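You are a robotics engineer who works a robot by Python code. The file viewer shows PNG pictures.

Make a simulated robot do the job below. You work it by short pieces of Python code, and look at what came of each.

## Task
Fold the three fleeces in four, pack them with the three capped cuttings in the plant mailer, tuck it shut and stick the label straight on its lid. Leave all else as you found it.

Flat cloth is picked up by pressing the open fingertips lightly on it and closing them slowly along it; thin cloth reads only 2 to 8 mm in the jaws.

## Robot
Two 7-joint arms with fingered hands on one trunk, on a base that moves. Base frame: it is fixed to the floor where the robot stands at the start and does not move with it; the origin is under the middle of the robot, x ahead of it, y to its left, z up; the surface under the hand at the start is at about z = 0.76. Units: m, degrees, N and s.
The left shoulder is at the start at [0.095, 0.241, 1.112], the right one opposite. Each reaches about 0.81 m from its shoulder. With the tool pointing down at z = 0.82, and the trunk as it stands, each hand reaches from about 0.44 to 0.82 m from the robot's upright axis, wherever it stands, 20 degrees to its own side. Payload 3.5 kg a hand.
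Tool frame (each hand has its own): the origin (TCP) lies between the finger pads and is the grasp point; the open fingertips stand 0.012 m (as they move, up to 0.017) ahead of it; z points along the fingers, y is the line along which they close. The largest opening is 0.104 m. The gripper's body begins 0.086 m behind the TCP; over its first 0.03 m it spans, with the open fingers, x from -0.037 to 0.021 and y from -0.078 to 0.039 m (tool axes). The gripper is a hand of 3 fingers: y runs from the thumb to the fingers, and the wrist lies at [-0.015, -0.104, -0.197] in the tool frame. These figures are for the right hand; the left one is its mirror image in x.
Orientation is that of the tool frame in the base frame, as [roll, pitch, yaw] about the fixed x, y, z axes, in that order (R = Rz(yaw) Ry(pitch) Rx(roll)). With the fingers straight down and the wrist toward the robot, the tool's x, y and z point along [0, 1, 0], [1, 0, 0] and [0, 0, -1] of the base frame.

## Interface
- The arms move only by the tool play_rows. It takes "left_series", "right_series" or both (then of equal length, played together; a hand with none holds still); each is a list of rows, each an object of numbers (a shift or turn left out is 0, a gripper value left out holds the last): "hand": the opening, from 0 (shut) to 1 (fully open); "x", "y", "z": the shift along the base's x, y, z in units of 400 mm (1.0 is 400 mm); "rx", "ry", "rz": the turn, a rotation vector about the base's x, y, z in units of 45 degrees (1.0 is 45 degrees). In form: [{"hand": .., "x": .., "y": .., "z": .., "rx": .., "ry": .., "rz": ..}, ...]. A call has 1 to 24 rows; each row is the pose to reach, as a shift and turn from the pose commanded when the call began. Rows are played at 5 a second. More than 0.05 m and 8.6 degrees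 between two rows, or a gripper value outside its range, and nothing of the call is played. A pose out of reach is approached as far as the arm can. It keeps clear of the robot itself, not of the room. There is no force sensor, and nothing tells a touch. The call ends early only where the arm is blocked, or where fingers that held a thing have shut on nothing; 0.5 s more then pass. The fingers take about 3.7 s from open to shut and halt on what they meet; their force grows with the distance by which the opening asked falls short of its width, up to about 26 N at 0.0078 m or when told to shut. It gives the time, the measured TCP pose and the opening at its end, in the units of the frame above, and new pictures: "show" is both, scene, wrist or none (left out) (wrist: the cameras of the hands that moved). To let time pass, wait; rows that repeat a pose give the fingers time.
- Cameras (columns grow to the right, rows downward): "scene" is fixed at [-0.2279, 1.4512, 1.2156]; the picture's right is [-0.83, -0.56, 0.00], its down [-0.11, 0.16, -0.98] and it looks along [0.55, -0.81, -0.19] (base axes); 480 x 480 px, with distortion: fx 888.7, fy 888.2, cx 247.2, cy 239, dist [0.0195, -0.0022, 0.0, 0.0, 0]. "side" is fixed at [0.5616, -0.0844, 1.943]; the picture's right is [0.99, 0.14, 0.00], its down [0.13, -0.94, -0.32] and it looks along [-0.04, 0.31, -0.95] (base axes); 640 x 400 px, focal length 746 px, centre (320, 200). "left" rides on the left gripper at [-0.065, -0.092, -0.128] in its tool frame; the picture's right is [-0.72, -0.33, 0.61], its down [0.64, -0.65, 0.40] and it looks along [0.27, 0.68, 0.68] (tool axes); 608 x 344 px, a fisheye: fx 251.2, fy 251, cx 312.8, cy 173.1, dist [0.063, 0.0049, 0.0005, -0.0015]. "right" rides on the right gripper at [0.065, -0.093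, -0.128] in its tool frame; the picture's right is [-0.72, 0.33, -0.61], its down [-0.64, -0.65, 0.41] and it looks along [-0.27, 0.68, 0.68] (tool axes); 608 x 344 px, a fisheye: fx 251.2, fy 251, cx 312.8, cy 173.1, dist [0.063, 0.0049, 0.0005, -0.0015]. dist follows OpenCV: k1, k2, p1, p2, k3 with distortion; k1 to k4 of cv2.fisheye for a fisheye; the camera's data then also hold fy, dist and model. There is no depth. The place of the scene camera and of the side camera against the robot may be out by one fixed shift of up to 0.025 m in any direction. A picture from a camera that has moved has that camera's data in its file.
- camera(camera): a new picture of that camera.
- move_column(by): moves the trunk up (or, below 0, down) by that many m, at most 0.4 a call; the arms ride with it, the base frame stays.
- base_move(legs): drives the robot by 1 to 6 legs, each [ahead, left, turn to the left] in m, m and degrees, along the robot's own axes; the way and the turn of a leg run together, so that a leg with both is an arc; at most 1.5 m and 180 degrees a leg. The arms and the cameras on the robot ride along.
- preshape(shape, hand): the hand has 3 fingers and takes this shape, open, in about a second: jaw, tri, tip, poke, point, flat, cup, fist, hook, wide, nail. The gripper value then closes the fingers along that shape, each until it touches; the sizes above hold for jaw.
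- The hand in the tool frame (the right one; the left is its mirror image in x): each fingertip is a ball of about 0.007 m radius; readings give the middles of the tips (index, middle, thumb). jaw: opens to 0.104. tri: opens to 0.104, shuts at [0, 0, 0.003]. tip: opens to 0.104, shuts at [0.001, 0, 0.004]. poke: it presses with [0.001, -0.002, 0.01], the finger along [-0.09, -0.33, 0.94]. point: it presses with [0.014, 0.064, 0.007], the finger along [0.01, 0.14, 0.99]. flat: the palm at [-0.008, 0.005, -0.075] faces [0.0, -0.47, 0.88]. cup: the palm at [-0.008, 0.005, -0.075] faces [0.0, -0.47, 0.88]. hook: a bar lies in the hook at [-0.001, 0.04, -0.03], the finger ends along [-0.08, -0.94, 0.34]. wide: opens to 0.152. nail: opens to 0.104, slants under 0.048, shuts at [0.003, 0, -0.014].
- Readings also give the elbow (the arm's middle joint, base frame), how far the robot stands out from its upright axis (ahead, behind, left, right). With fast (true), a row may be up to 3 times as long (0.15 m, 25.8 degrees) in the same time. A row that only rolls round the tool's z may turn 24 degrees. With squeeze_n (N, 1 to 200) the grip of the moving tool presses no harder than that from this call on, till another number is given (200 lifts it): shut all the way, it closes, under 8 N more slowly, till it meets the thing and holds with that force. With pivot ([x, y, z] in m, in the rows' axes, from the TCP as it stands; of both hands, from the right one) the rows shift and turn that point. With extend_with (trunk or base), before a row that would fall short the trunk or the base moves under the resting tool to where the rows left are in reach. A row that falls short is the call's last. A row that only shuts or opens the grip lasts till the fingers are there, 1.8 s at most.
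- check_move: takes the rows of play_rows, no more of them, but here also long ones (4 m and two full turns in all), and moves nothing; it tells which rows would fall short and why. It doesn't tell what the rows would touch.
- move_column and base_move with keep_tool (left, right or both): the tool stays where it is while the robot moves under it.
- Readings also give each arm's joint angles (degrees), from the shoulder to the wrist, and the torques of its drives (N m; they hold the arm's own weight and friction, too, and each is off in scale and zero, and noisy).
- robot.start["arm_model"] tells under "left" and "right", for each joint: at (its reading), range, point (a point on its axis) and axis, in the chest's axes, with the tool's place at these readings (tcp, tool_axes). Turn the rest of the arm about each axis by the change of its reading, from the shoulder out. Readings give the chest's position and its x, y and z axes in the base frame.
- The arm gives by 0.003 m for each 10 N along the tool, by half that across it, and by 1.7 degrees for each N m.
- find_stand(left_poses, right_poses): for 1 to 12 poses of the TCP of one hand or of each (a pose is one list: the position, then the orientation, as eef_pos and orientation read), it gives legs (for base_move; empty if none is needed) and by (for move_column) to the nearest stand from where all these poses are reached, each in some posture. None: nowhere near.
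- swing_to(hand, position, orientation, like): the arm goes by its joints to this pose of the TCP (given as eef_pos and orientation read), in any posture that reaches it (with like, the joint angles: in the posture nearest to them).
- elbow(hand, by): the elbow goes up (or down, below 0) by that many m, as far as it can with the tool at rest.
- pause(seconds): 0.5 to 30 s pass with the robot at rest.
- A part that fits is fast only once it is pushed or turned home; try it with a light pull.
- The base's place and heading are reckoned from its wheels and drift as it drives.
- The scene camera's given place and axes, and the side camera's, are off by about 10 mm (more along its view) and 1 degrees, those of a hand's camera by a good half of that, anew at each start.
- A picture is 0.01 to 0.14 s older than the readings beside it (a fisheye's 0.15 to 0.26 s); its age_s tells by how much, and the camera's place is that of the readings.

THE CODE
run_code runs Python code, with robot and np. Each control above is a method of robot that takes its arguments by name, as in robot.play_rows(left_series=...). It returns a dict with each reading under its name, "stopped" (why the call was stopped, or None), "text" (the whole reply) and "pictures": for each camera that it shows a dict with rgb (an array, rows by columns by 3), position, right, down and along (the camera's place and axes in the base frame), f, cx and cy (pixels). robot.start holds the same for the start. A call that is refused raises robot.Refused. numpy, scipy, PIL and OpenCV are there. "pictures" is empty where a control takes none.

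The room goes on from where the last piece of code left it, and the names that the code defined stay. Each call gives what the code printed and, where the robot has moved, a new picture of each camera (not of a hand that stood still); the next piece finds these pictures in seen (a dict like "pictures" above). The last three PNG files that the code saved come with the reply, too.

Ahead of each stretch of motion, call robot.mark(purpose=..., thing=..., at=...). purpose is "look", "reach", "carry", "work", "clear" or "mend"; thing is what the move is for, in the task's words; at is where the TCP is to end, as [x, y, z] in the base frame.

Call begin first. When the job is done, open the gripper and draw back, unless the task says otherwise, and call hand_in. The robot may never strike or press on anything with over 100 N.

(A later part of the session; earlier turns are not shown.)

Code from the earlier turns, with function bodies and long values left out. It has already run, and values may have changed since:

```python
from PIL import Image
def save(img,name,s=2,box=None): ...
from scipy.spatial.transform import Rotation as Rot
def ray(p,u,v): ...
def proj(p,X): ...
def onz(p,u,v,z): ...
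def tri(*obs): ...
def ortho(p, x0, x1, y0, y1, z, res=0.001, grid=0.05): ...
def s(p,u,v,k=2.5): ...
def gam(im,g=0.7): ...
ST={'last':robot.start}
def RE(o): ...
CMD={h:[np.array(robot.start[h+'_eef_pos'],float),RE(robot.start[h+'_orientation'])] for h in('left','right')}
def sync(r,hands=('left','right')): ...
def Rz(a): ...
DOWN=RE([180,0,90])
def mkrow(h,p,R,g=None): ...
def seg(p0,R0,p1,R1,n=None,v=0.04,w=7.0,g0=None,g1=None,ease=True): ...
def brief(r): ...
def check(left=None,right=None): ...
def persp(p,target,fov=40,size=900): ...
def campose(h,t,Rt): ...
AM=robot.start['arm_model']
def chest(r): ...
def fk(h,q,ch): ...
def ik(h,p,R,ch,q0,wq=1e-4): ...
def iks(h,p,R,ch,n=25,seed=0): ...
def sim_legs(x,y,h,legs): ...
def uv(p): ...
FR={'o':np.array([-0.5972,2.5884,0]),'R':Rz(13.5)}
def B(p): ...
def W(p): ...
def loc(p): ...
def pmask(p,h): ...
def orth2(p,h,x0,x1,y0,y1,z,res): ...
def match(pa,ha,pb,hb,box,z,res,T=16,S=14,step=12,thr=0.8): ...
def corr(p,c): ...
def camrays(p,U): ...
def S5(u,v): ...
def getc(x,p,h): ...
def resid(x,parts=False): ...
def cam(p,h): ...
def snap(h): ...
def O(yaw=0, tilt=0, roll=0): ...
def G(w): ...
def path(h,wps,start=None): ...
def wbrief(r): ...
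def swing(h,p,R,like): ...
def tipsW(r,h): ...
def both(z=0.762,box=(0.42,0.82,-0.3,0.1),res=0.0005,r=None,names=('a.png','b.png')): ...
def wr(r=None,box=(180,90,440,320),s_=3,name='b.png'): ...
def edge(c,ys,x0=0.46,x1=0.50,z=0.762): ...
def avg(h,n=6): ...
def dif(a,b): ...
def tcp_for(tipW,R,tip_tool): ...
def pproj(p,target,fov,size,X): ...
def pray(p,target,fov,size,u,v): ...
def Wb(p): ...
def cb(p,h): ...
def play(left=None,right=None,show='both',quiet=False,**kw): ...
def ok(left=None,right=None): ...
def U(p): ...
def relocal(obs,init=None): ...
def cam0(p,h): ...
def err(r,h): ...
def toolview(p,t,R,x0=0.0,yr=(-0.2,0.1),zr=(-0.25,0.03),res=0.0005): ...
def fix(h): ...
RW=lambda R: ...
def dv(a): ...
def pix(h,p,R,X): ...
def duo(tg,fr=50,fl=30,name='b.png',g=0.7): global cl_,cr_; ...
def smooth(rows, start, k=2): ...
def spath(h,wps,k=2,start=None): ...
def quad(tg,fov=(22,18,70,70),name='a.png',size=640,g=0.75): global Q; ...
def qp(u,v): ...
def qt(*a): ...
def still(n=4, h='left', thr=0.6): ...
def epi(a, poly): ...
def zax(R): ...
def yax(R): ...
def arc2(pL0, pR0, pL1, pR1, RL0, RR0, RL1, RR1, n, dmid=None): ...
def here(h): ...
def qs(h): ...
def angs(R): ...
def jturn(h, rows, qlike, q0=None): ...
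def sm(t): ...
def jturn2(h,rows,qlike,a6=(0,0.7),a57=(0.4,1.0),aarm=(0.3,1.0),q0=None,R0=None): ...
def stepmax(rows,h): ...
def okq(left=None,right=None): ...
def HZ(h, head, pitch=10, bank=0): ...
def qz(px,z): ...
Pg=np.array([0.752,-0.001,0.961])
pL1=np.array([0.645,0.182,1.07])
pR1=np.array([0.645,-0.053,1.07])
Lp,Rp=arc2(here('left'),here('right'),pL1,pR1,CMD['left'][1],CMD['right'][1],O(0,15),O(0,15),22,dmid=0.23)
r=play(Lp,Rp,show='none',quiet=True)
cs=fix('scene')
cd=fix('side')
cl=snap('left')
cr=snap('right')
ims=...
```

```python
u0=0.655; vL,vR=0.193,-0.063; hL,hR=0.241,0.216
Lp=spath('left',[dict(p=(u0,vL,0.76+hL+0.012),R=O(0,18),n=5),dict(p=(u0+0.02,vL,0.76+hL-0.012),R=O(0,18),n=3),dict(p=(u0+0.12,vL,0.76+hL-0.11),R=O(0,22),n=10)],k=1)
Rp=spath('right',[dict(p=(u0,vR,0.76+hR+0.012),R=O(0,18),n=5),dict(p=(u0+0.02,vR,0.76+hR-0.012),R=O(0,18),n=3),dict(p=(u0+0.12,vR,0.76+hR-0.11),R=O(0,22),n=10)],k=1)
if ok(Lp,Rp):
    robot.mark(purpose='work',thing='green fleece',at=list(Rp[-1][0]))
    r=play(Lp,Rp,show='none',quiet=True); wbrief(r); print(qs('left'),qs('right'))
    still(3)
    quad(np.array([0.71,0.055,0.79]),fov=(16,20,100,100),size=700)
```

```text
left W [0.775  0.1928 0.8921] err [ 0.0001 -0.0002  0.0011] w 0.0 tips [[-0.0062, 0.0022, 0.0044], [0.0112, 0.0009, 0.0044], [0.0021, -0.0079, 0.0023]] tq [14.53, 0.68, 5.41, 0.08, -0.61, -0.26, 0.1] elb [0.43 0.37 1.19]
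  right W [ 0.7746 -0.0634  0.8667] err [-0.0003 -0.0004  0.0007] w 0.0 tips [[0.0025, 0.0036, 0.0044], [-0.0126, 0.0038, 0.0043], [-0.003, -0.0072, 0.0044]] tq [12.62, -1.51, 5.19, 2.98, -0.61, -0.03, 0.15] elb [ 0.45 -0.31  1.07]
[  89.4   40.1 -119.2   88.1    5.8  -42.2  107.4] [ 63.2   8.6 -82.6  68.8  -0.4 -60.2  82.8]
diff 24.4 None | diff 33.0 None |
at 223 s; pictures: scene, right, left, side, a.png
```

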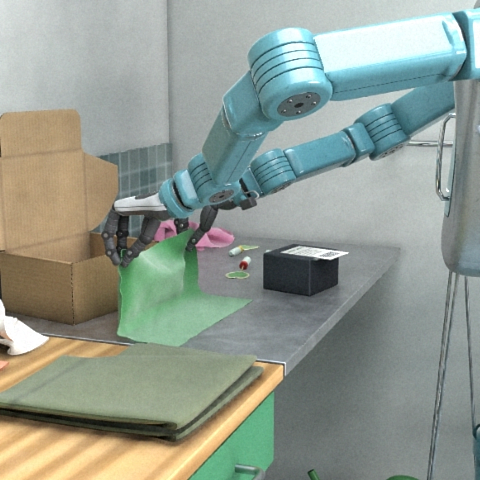

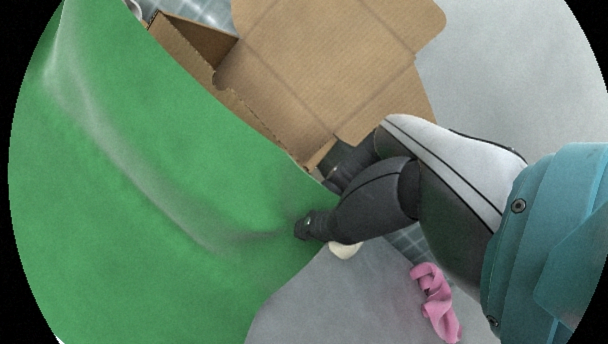

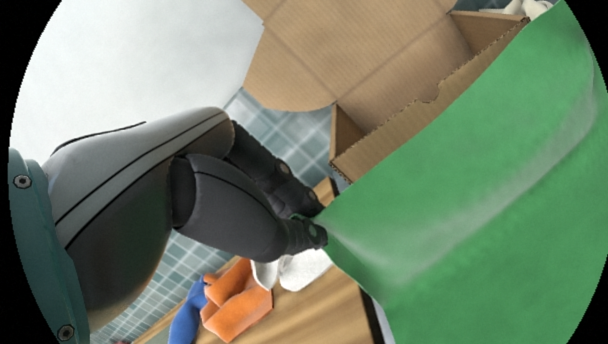

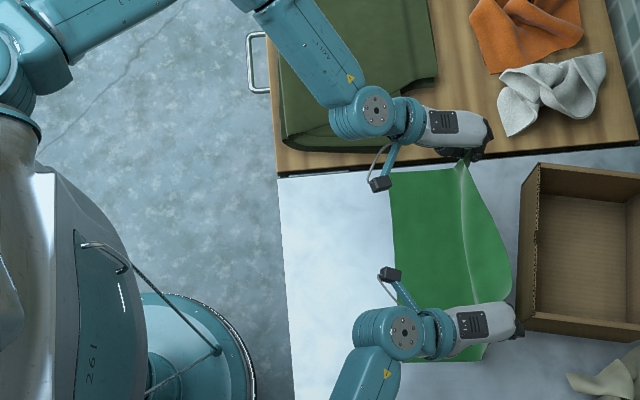

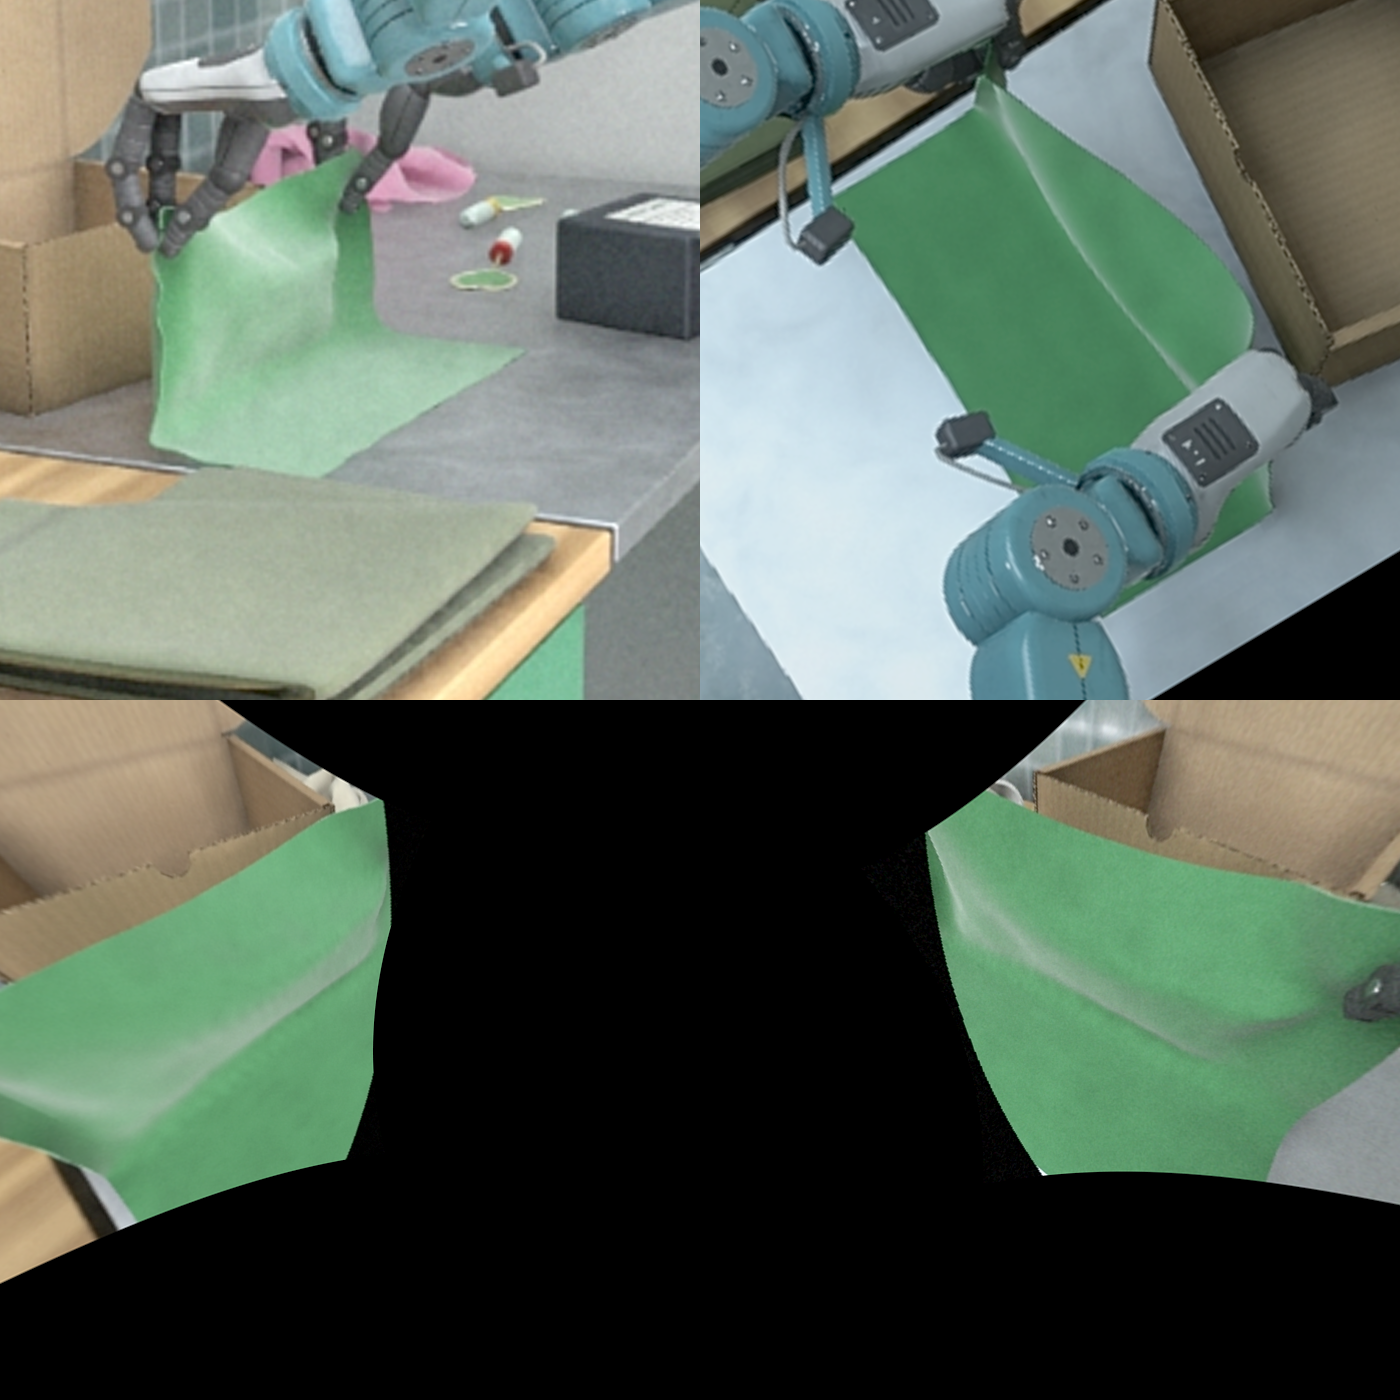

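```python
print(qz((833,200),0.762),qz((525,352),0.762),qz((955,395),0.762),qz((1015,488),0.762),qz((1112,608),0.762),qz((1270,515),0.762),qz((975,108),0.762))
still(3)
cd=fix('side'); cs=fix('scene'); cl=snap('left'); cr=snap('right')
Image.fromarray(np.concatenate([ortho(cd,0.55,0.9,-0.15,0.26,0.762,0.0005,0.02),ortho(cs,0.55,0.9,-0.15,0.26,0.762,0.0005,0.02)],1)).save('a.png')
```

```text
[0.6622 0.2211 0.762 ] [ 0.6398 -0.0808  0.762 ] [0.6509 0.0721 0.762 ] [0.6466 0.0034 0.762 ] [ 0.6506 -0.0896  0.762 ] [ 0.761  -0.1005  0.762 ] [0.7708 0.2193 0.762 ]
diff 12.1 None | diff 18.2 None |
at 223 s; pictures: a.png
```

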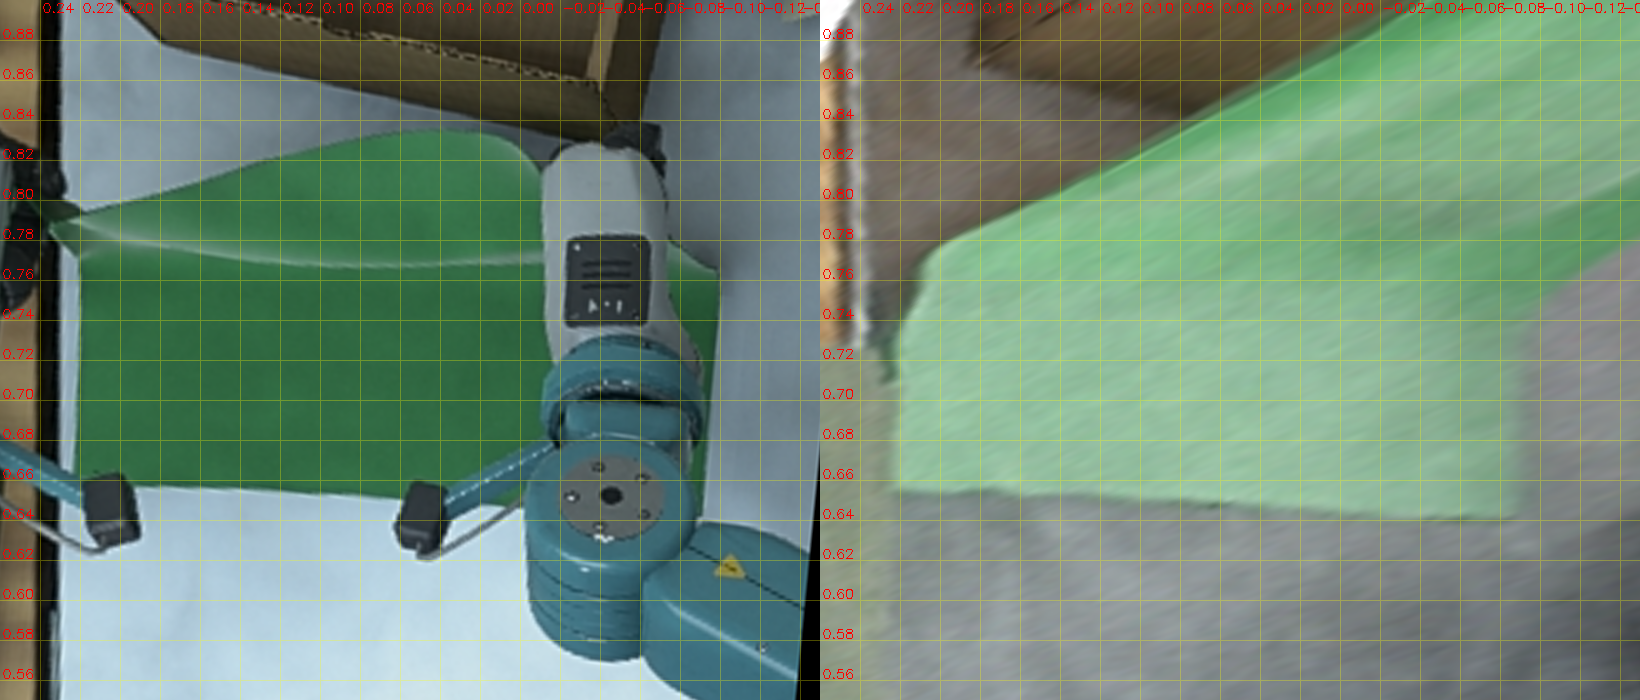

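```python
eL=np.array([0.679,0.206,0.785]); eR=np.array([0.677,-0.067,0.785])
Lp=spath('left',[dict(p=(here('left')+eL)/2+[-0.006,0.003,0.006],R=O(0,29),n=6),dict(p=eL,R=O(0,35),n=7)],k=2)
Rp=spath('right',[dict(p=(here('right')+eR)/2+[-0.004,0,0.005],R=O(0,29),n=6),dict(p=eR,R=O(0,35),n=7)],k=2)
if ok(Lp,Rp):
    robot.mark(purpose='work',thing='green fleece',at=list(B(eR)))
    r=play(Lp,Rp,show='none',quiet=True); wbrief(r); print(qs('left'),qs('right'))
    still(2)
    quad(np.array([0.70,0.065,0.77]),fov=(12,20,100,100),size=700)
```

```text
left W [0.679  0.2059 0.7858] err [-0.     -0.0001  0.0008] w 0.0 tips [[-0.0062, 0.0022, 0.0044], [0.0112, 0.0009, 0.0044], [0.0021, -0.0079, 0.0023]] tq [11.0, 2.04, 4.08, 1.05, -0.56, -0.64, 0.01] elb [0.38 0.38 1.1 ]
  right W [ 0.677  -0.0669  0.7858] err [-0.      0.0001  0.0008] w 0.0 tips [[0.0025, 0.0036, 0.0044], [-0.0126, 0.0038, 0.0043], [-0.003, -0.0072, 0.0044]] tq [9.69, -1.71, 4.15, 3.05, -0.7, -0.32, 0.07] elb [ 0.39 -0.32  1.  ]
[  63.2   43.4 -116.2   89.7  -37.1  -60.7  132.1] [ 46.5  11.6 -91.8  75.8 -34.2 -69.3 105.5]
diff 19.8 None |
at 226 s; pictures: scene, right, left, side, a.png
```

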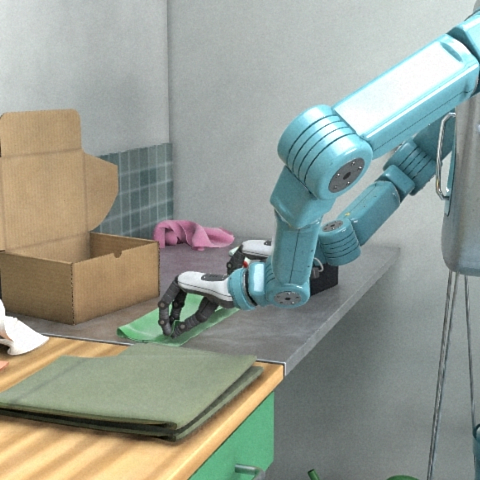

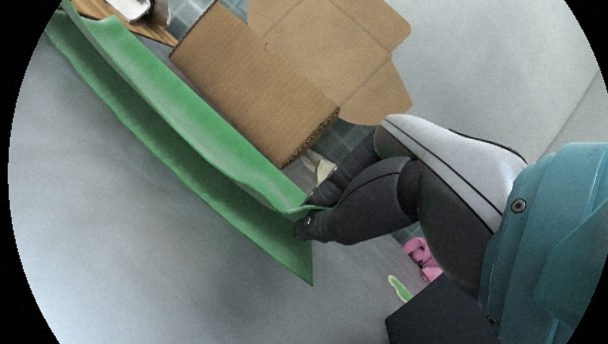

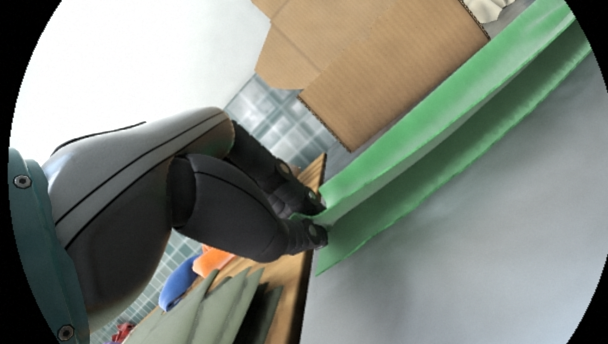

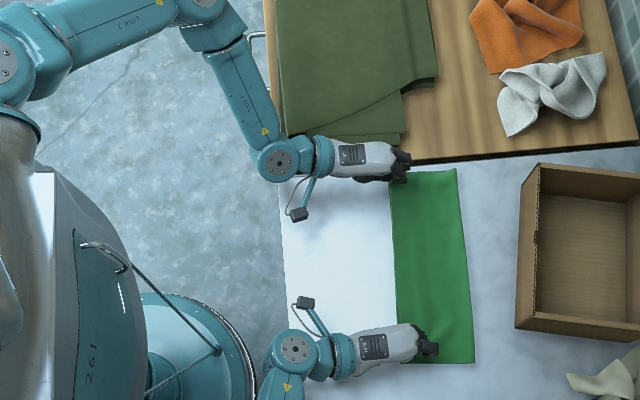

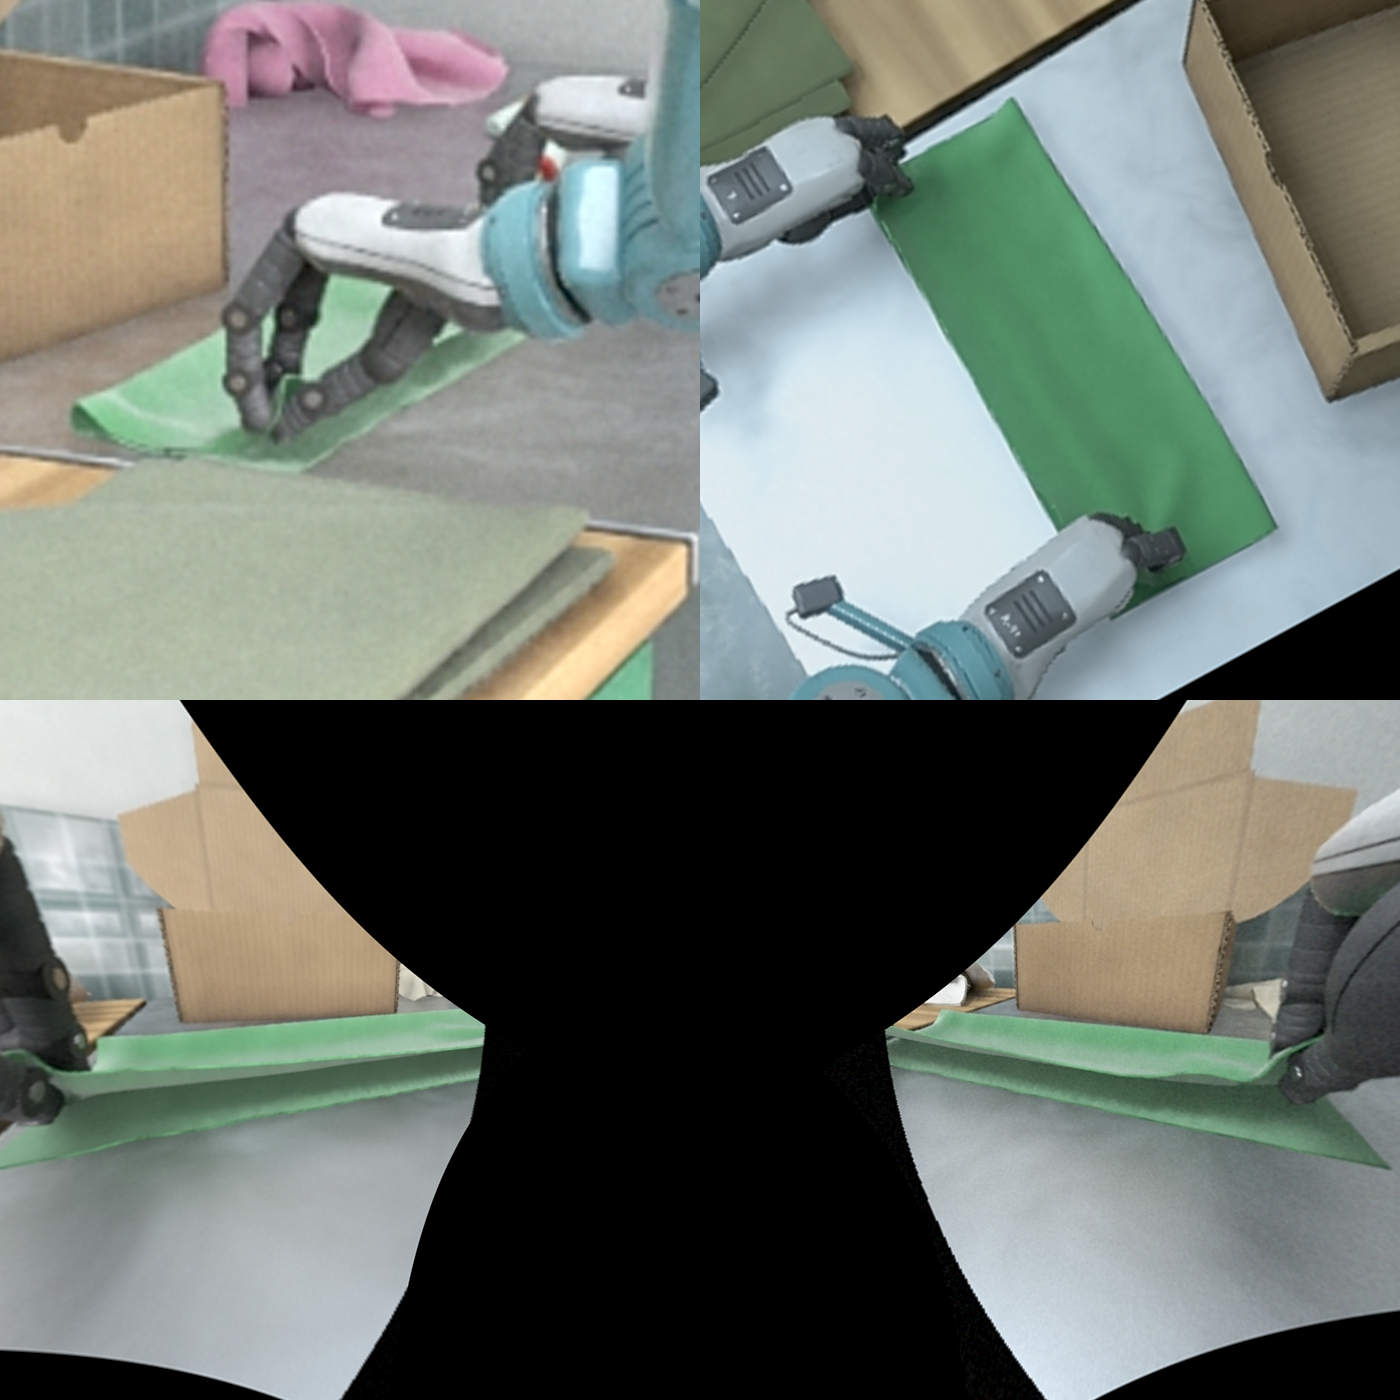

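```python
def pose(p,R): return list(map(float,B(p)))+list(map(float,R.as_euler('xyz',degrees=True)))
def OR(yaw,pu=0,pv=0):
    # upright hand with that yaw, then leaned: fingers pointing ahead by pu and to the left by pv
    return FR['R']*Rot.from_euler('x',pv,degrees=True)*Rot.from_euler('y',-pu,degrees=True)*Rz(yaw)*DOWN
print(angs(OR(90,10,20)))
LPs=[pose((0.755,-0.08,0.772),OR(-90,8,0)),pose((0.76,0.06,0.89),OR(-90,8,0)),pose((0.765,0.205,0.79),OR(-90,8,0))]
RPs=[pose((0.66,-0.08,0.772),OR(80,0,0)),pose((0.665,0.06,0.89),OR(80,5,0)),pose((0.675,0.205,0.79),OR(80,10,0))]
fs=robot.find_stand(left_poses=LPs,right_poses=RPs); print({k:v for k,v in fs.items() if k in('legs','by','text')} if isinstance(fs,dict) else fs)
print(robot.start['chest position'],robot.start['chest axes'],robot.start['robot x, y, heading'],robot.start['stands out'])
print(ST['last']['chest position'],ST['last']['stands out'],ST['last']['trunk travel left (down, up)'])
```

```text
(array([ 0.17,  0.34, -0.93]), array([0.  , 0.94, 0.34]))
{'text': 'legs: [[0.15, 0.0, 0.0]]\nby: -0.2', 'legs': [[0.15, 0.0, 0.0]], 'by': -0.2}
[0.0757, -0.0, 1.1166] [[0.9777, 0.0, -0.2102], [0.0, 1.0, 0.0], [0.2102, 0.0, 0.9777]] [-0.003, 0.0009, -0.2] [0.55, 0.24, 0.56, 0.33]
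[0.1627, -0.0234, 1.2361] [0.57, 0.24, 0.5, 0.34] [-0.33, 0.424]
at 226 s; pictures: scene, side
```

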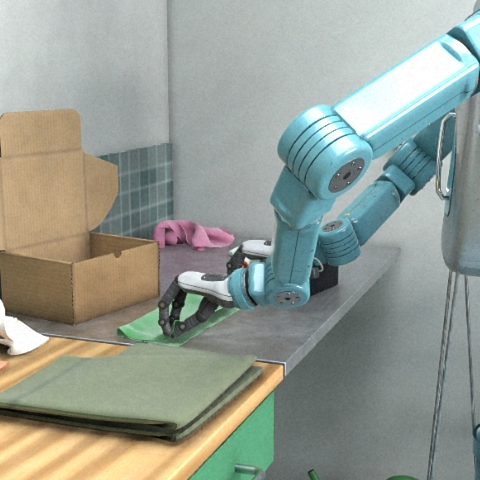

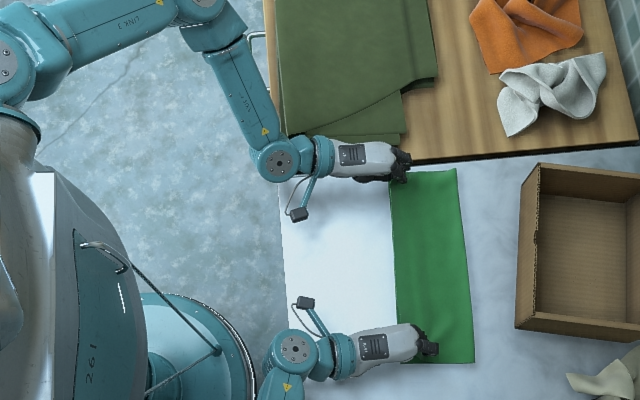

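```python
def chm(u,v,c,head=0.0):
    t=np.radians(12.1-51*c); f=0.0787-0.342*c
    Rh=FR['R']*Rz(head)
    A=(Rh*Rot.from_euler('y',t)).as_matrix()
    return B(np.array([u,v,0.]))+Rh.apply([f,0,1.1166+c]),A
print(chm(0.136,-0.052,0.12,0.3)[0])
def marg(h,p,R,chx,q0=(65,20,-75,90,10,-75,75)):
    q,e=ik(h,B(np.array(p,float)),R,chx,np.array(q0,float)); rg=np.array(AM[h]['range'])
    return (round(float(e*1000)),int(np.min(np.minimum(q-rg[:,0],rg[:,1]-q))),int(q[3]))
tests=[('left',(0.755,-0.08,0.772),OR(-90,8,0)),('left',(0.765,0.205,0.79),OR(-90,8,0)),('right',(0.66,-0.08,0.772),OR(80)),('right',(0.675,0.205,0.79),OR(75,10,0)),
 ('right',(0.90,-0.126,0.772),O(0,4)),('right',(0.92,-0.48,0.772),O(0,4)),('left',(0.70,0.07,1.17),O(45,0)),('right',(0.70,-0.03,1.17),O(0,10)),('left',(0.67,-0.02,0.9),HZ('left',-40,10)),('left',(0.52,0.2,0.785),O(0,35)),('left',(0.5,0.19,1.03),O(0,18))]
for st in ((0.22,0.02,0.0),(0.22,0.0,0.0),(0.24,0.02,0.04),(0.2,0.02,-0.04),(0.22,0.04,0.0)):
    chx=chm(*st); print(st,[marg(*t,chx) for t in tests])
```

```text
[ 0.1628 -0.0249  1.2366]
(0.22, 0.02, 0.0) [(0, 25, 70), (0, 38, 88), (0, 31, 112), (0, 20, 85), (0, 47, 75), (0, 26, 28), (0, 0, 85), (0, 0, 109), (0, 20, 122), (3, 0, 143), (98, 0, 143)]
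(0.22, 0.0, 0.0) [(0, 29, 74), (0, 37, 88), (0, 31, 112), (0, 16, 80), (0, 44, 74), (0, 36, 38), (0, 0, 88), (0, 0, 107), (0, 18, 125), (6, 0, 143), (106, 0, 143)]
(0.24, 0.02, 0.04) [(0, 25, 67), (0, 43, 86), (0, 34, 109), (0, 19, 82), (0, 47, 72), (0, 13, 15), (0, 0, 92), (0, 0, 116), (0, 12, 116), (0, 7, 136), (115, 0, 143)]
(0.2, 0.02, -0.04) [(0, 25, 72), (0, 33, 89), (0, 29, 114), (0, 19, 87), (0, 47, 77), (0, 30, 32), (0, 0, 75), (0, 0, 101), (0, 17, 126), (31, 0, 143), (75, 0, 143)]
(0.22, 0.04, 0.0) [(0, 21, 66), (0, 39, 89), (0, 30, 113), (0, 24, 89), (0, 50, 76), (3, 9, 11), (0, 0, 81), (0, 0, 112), (0, 20, 118), (0, 0, 143), (88, 0, 143)]
at 226 s; pictures: none, as the robot has not moved
```

```python
def hold(h,g,n=1): return [(CMD[h][0],CMD[h][1],g)]*n
robot.mark(purpose='clear',thing='green fleece',at=list(B(eR+[-0.08,0,0.1])))
g=G(0.022)
Lp=hold('left',g)+spath('left',[dict(p=eL+[-0.035,0.003,0.004],n=4),dict(p=eL+[-0.07,-0.03,0.12],R=OR(-25,20),n=6)],k=1)
Rp=hold('right',g)+spath('right',[dict(p=eR+[-0.045,-0.003,0.004],n=4),dict(p=eR+[-0.085,-0.03,0.12],R=OR(20,20),n=6)],k=1)
if ok(Lp,Rp):
    r=play(Lp,Rp,show='none',quiet=True); wbrief(r); print(qs('left'),qs('right'))
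    still(2)
    quad(np.array([0.70,0.065,0.77]),fov=(12,20,100,100),size=700)
    cd=fix('side'); cs=fix('scene'); cl=snap('left'); cr=snap('right')
    Image.fromarray(np.concatenate([ortho(c,0.58,0.84,-0.15,0.26,0.764,0.0005,0.02) for c in (cd,cl,cr)],0)).save('b.png')
```

```text
left W [0.6096 0.1759 0.9055] err [0.0006 0.0001 0.0005] w 0.0232 tips [[-0.0065, 0.0185, 0.0043], [0.0106, 0.0178, 0.0051], [-0.0003, -0.0188, 0.003]] tq [10.16, 0.7, 4.9, 1.52, -0.58, 0.01, 0.12] elb [0.35 0.45 1.2 ]
  right W [ 0.5914 -0.0971  0.9058] err [-0.0005 -0.0002  0.0008] w 0.0223 tips [[0.0062, 0.0175, 0.0041], [-0.0114, 0.0182, 0.004], [0.0004, -0.0192, 0.003]] tq [9.84, -0.28, 5.31, 3.15, -0.4, 0.06, 0.03] elb [ 0.42 -0.43  1.08]
[  91.4   62.3 -123.6  124.6   -5.   -43.6   87.5] [ 60.7  32.2 -90.4 122.4  -0.9 -78.7  73.9]
diff 2.6 None |
at 229 s; pictures: scene, right, left, side, a.png, b.png
```

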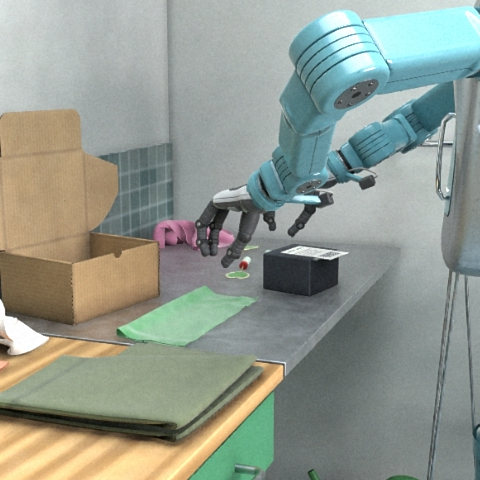

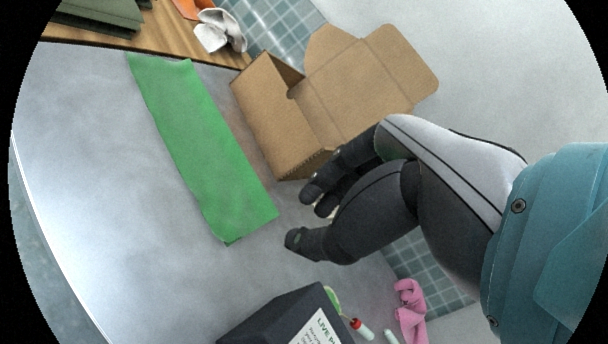

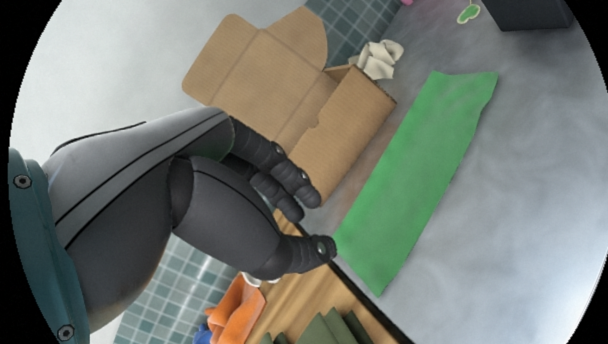

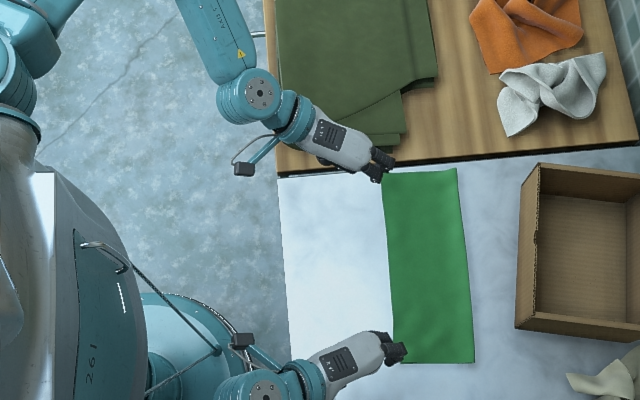

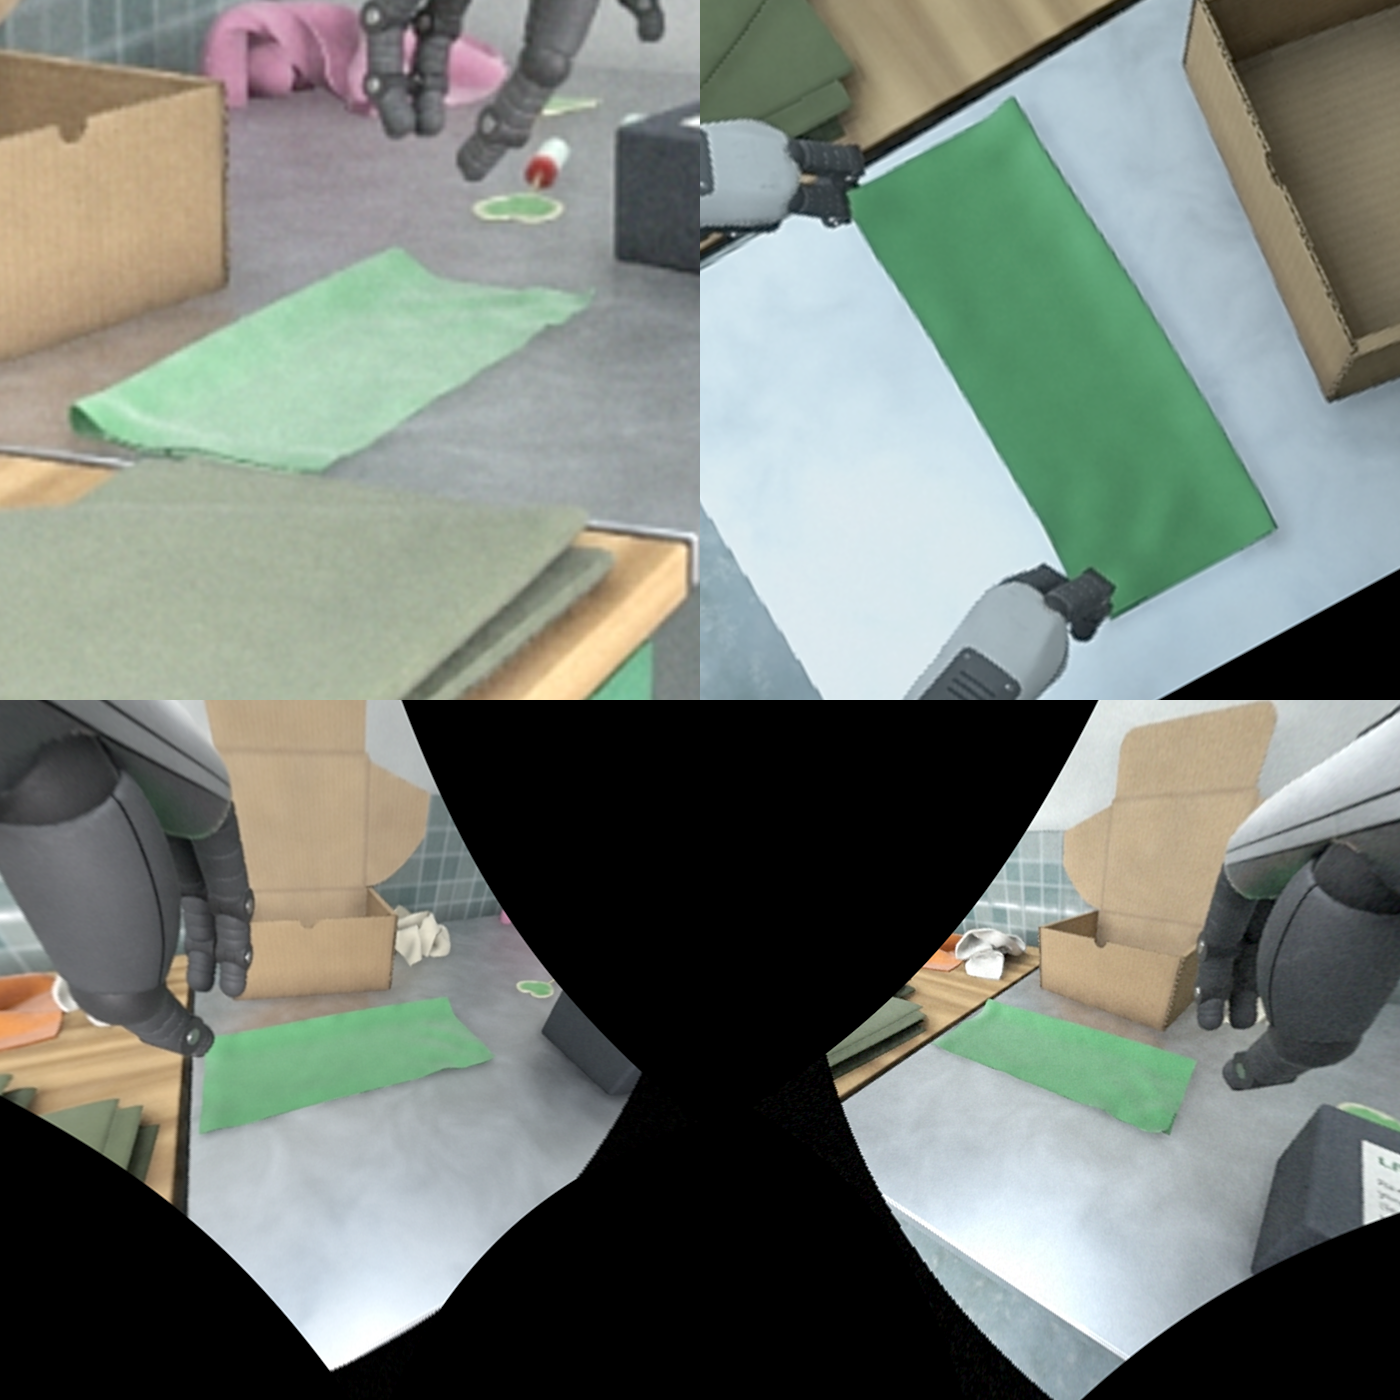

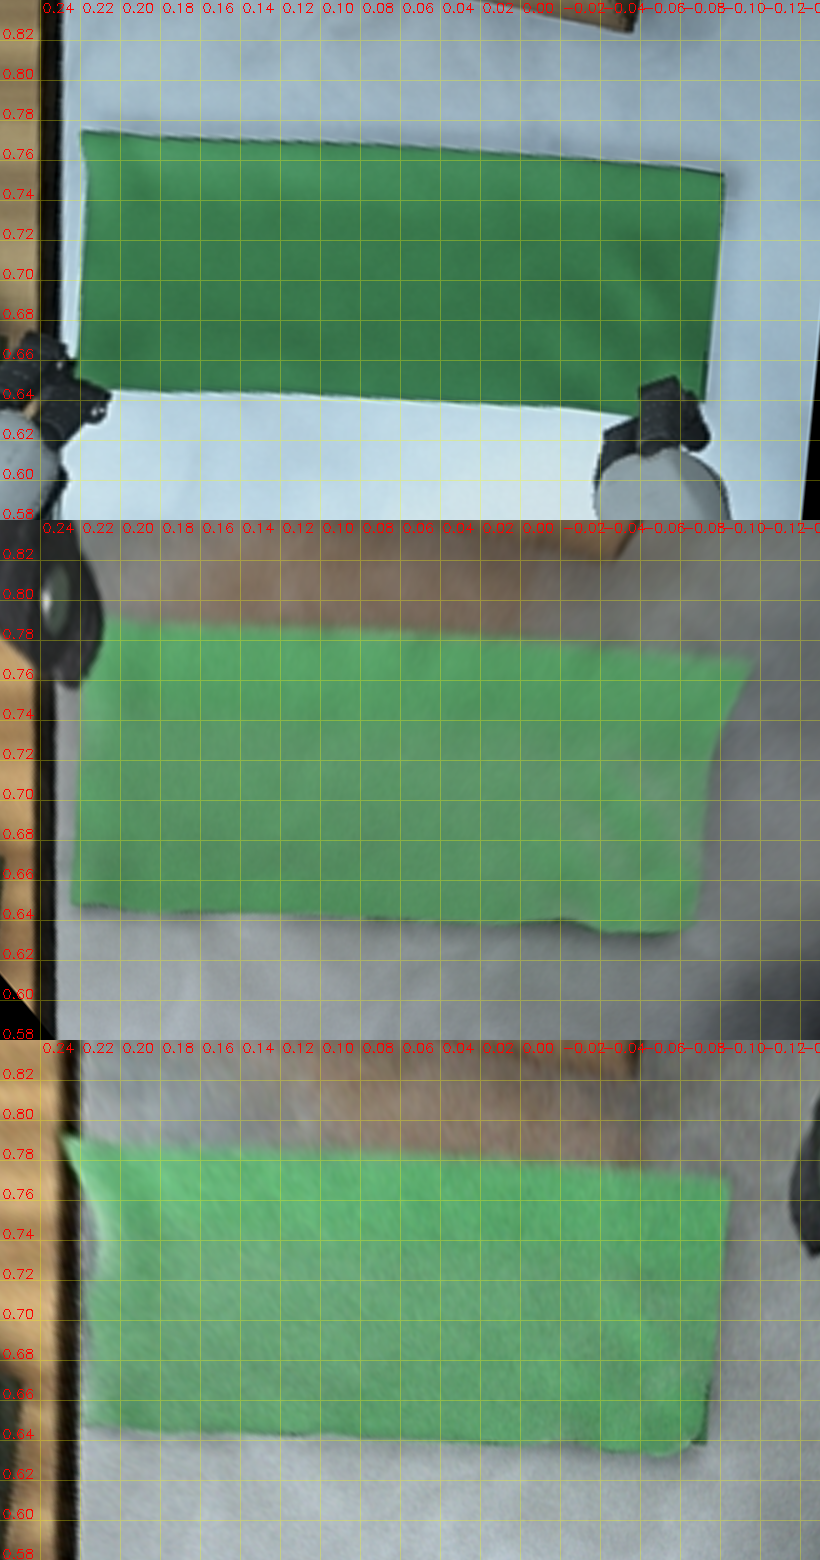

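```python
RLp=O(-87,-1); RRp=O(86,3.5)
g=G(0.026)
Lp=path('left',[dict(p=(0.67,-0.10,0.945),R=RLp,g0=G(0.022),g1=g,n=14)])
Rp=path('right',[dict(p=(0.575,-0.17,0.945),R=RRp,g0=G(0.022),g1=g,n=14)])
print(stepmax(Lp,'left'),stepmax(Rp,'right'))
if ok(Lp,Rp):
    robot.mark(purpose='reach',thing='green fleece',at=list(B(np.array([0.655,-0.08,0.772]))))
    r=play(Lp,Rp,show='none',quiet=True); wbrief(r); print(qs('left'),qs('right'))
    if not r.get('bad'):
        r=robot.base_move(legs=[[0.08,0.07,0]]); print(r['stopped'],r['robot x, y, heading']); sync(r); ST['last']=r; wbrief(r)
        if not r['stopped']:
            r=robot.move_column(by=-0.10); print(r['stopped']); sync(r); ST['last']=r; wbrief(r); print(qs('left'),qs('right'),r['chest position'])
    cd=fix('side'); cs=fix('scene'); cl=snap('left'); cr=snap('right')
    Image.fromarray(np.concatenate([ortho(c,0.58,0.86,-0.18,0.26,0.762,0.0005,0.02) for c in (cd,cl,cr)],0)).save('b.png')
```

```text
(5.8, np.float64(0.025)) (6.1, np.float64(0.008))
  left W [ 0.6702 -0.1002  0.9459] err [ 0.0002 -0.0001  0.0009] w 0.0264 tips [[-0.0063, 0.0199, 0.0036], [0.0107, 0.0198, 0.0045], [0.0002, -0.0206, 0.0034]] tq [16.95, 0.81, 3.49, -2.68, 0.5, -0.19, 0.0] elb [0.49 0.16 1.27]
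  right W [ 0.5749 -0.1704  0.9459] err [ 0.     -0.0004  0.0009] w 0.0256 tips [[0.0059, 0.0204, 0.0043], [-0.0106, 0.0201, 0.0036], [0.0003, -0.0208, 0.0022]] tq [11.33, -0.1, 6.05, 0.83, 0.43, 0.27, 0.04] elb [ 0.42 -0.5   1.22]
[ 107.3   -2.1 -136.4   59.7  -11.4   37.6  110.4] [  94.8   48.6 -107.3  105.1  113.2  -39.3  -45.1]
None [0.1876, 0.0561, 13.3]
  left W [ 0.7511 -0.0258  0.9455] err [0. 0. 0.] w 0.0264 tips [[-0.0063, 0.0199, 0.0036], [0.0107, 0.0198, 0.0045], [0.0002, -0.0206, 0.0034]] tq [17.13, 0.71, 3.81, -2.88, 0.41, -0.08, 0.03] elb [0.57 0.24 1.27]
  right W [ 0.6556 -0.0968  0.9457] err [0. 0. 0.] w 0.0256 tips [[0.0059, 0.0204, 0.0043], [-0.0106, 0.0201, 0.0036], [0.0003, -0.0208, 0.0022]] tq [10.87, -0.21, 5.83, 1.03, 0.41, 0.2, 0.06] elb [ 0.5  -0.42  1.22]
None
  left W [ 0.7506 -0.0261  0.8473] err [0. 0. 0.] w 0.0264 tips [[-0.0063, 0.0199, 0.0036], [0.0107, 0.0198, 0.0045], [0.0002, -0.0206, 0.0034]] tq [15.53, 1.14, 4.19, -2.99, 0.27, -0.09, 0.01] elb [0.6  0.25 1.19]
  right W [ 0.6551 -0.0969  0.8469] err [0. 0. 0.] w 0.0256 tips [[0.0059, 0.0204, 0.0043], [-0.0106, 0.0201, 0.0036], [0.0003, -0.0208, 0.0022]] tq [9.71, 2.08, 5.56, 2.15, 0.33, 0.49, 0.07] elb [ 0.49 -0.43  1.02]
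[ 115.6    1.3 -134.9   72.   -16.6   30.4  115.7] [ 64.6  50.3 -63.4 113.   89.6 -61.  -33.7] [0.2541, 0.073, 1.1374]
at 236 s; pictures: scene, right, left, side, b.png
```

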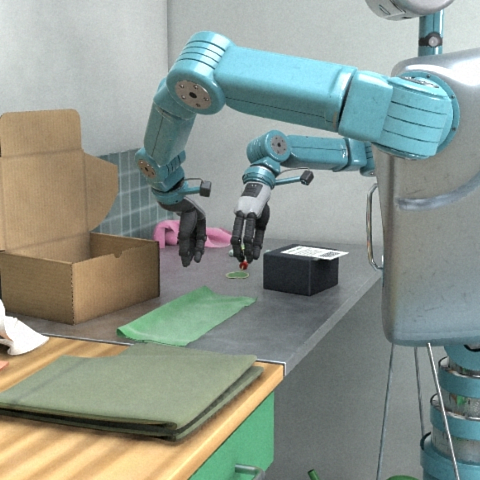

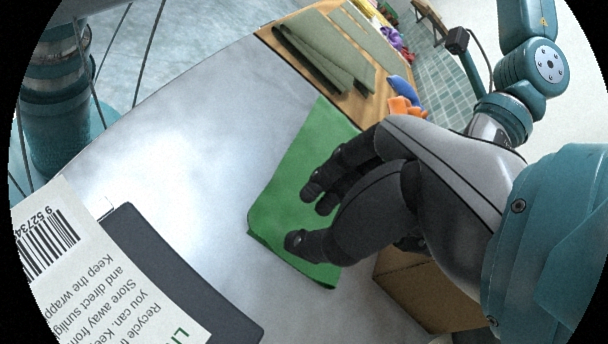

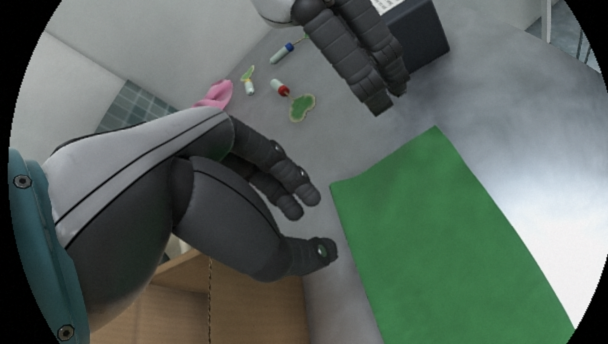

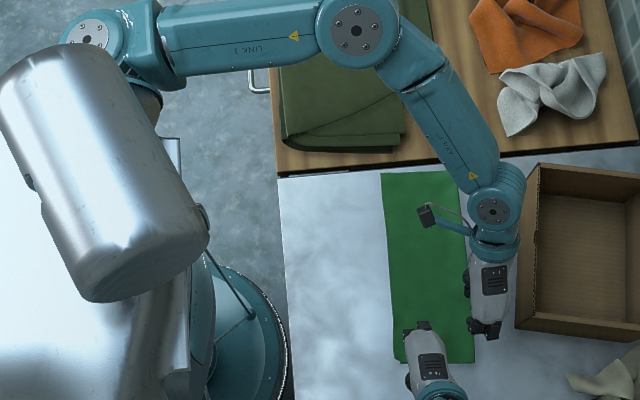

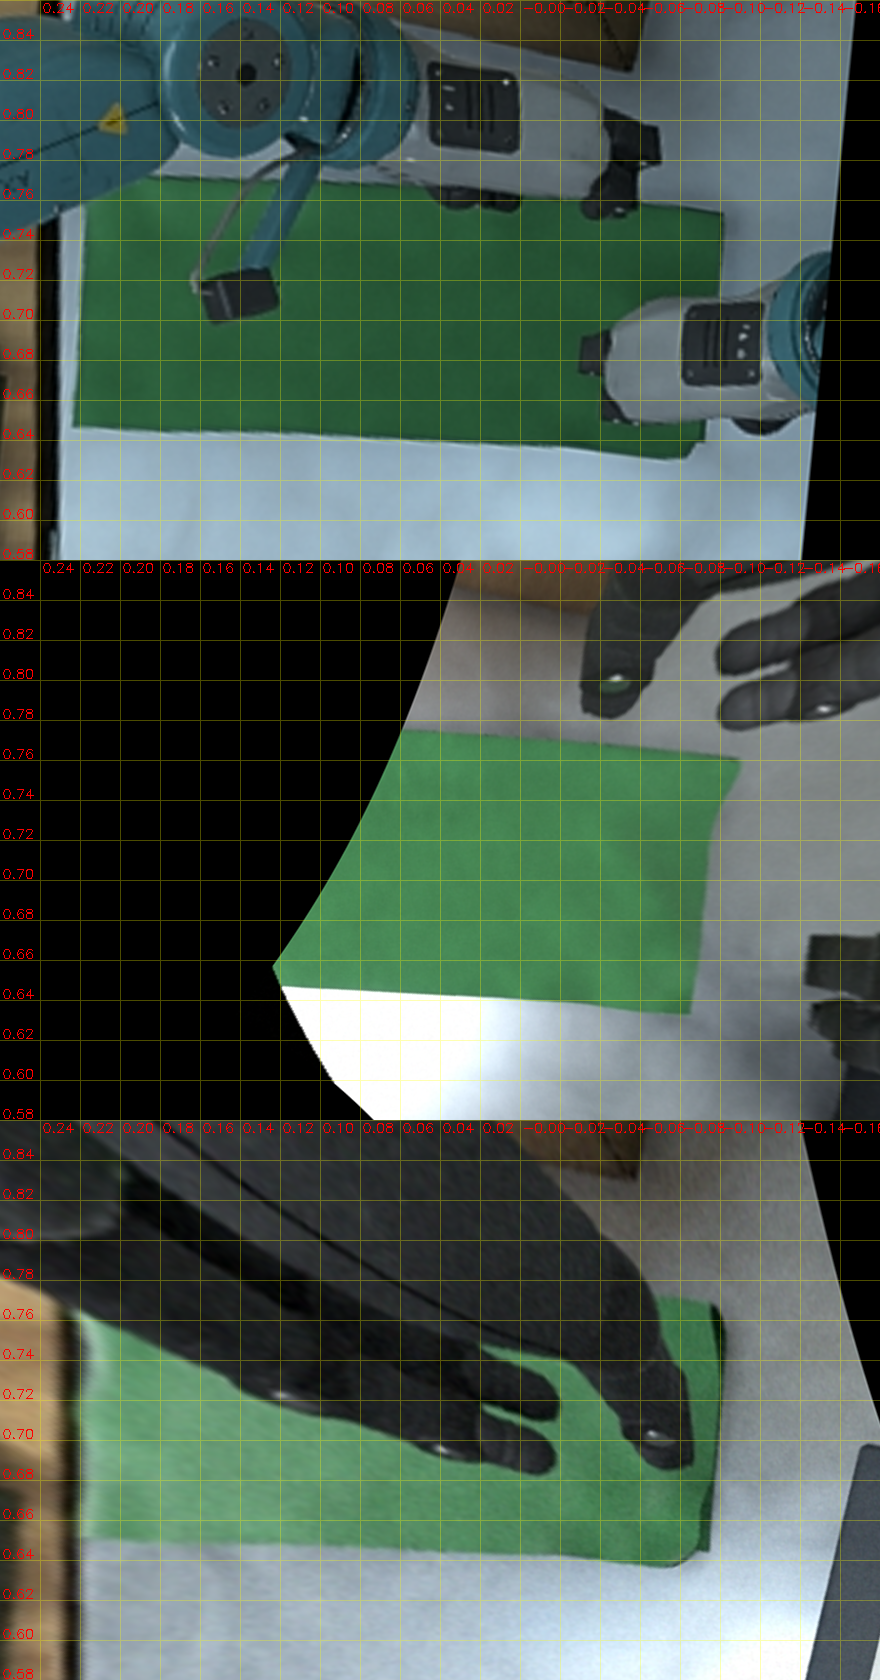

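```python
gL=np.array([0.737,-0.087,0.7708]); gR=np.array([0.660,-0.081,0.7715])
Lp=spath('left',[dict(p=gL+[0,0,0.025],R=RLp,n=5),dict(p=gL,n=4,ease=True)],k=1)
Rp=spath('right',[dict(p=gR+[0,0,0.025],R=RRp,n=5),dict(p=gR,n=4,ease=True)],k=1)
def foldarc(p0,p1,R0,R1,h,n,t0=0,t1=1):
    out=[]
    for t in np.linspace(t0,t1,n+1)[1:]:
        s_=0.65*t+0.35*(1-np.cos(np.pi*t))/2
        p=p0+(p1-p0)*s_; p=p+[0,0,h*(0.6*np.sin(np.pi*t)+0.4*(1-abs(2*t-1)))]
        out.append((B(p),Rot.from_rotvec((R1*R0.inv()).as_rotvec()*t)*R0,None))
    return out
for RL1,RR1 in ((O(-87,-15),O(80,15)),(O(-87,0),O(80,15)),(O(-80,-20),OR(80,8,20))):
    L2=foldarc(gL,np.array([0.755,0.19,0.79]),RLp,RL1,0.10,14); R2=foldarc(gR,np.array([0.675,0.19,0.79]),RRp,RR1,0.10,14)
    print(okq(Lp+L2,Rp+R2))
```

```text
(True, '')
(True, '')
(True, '')
at 236 s; pictures: scene, side
```

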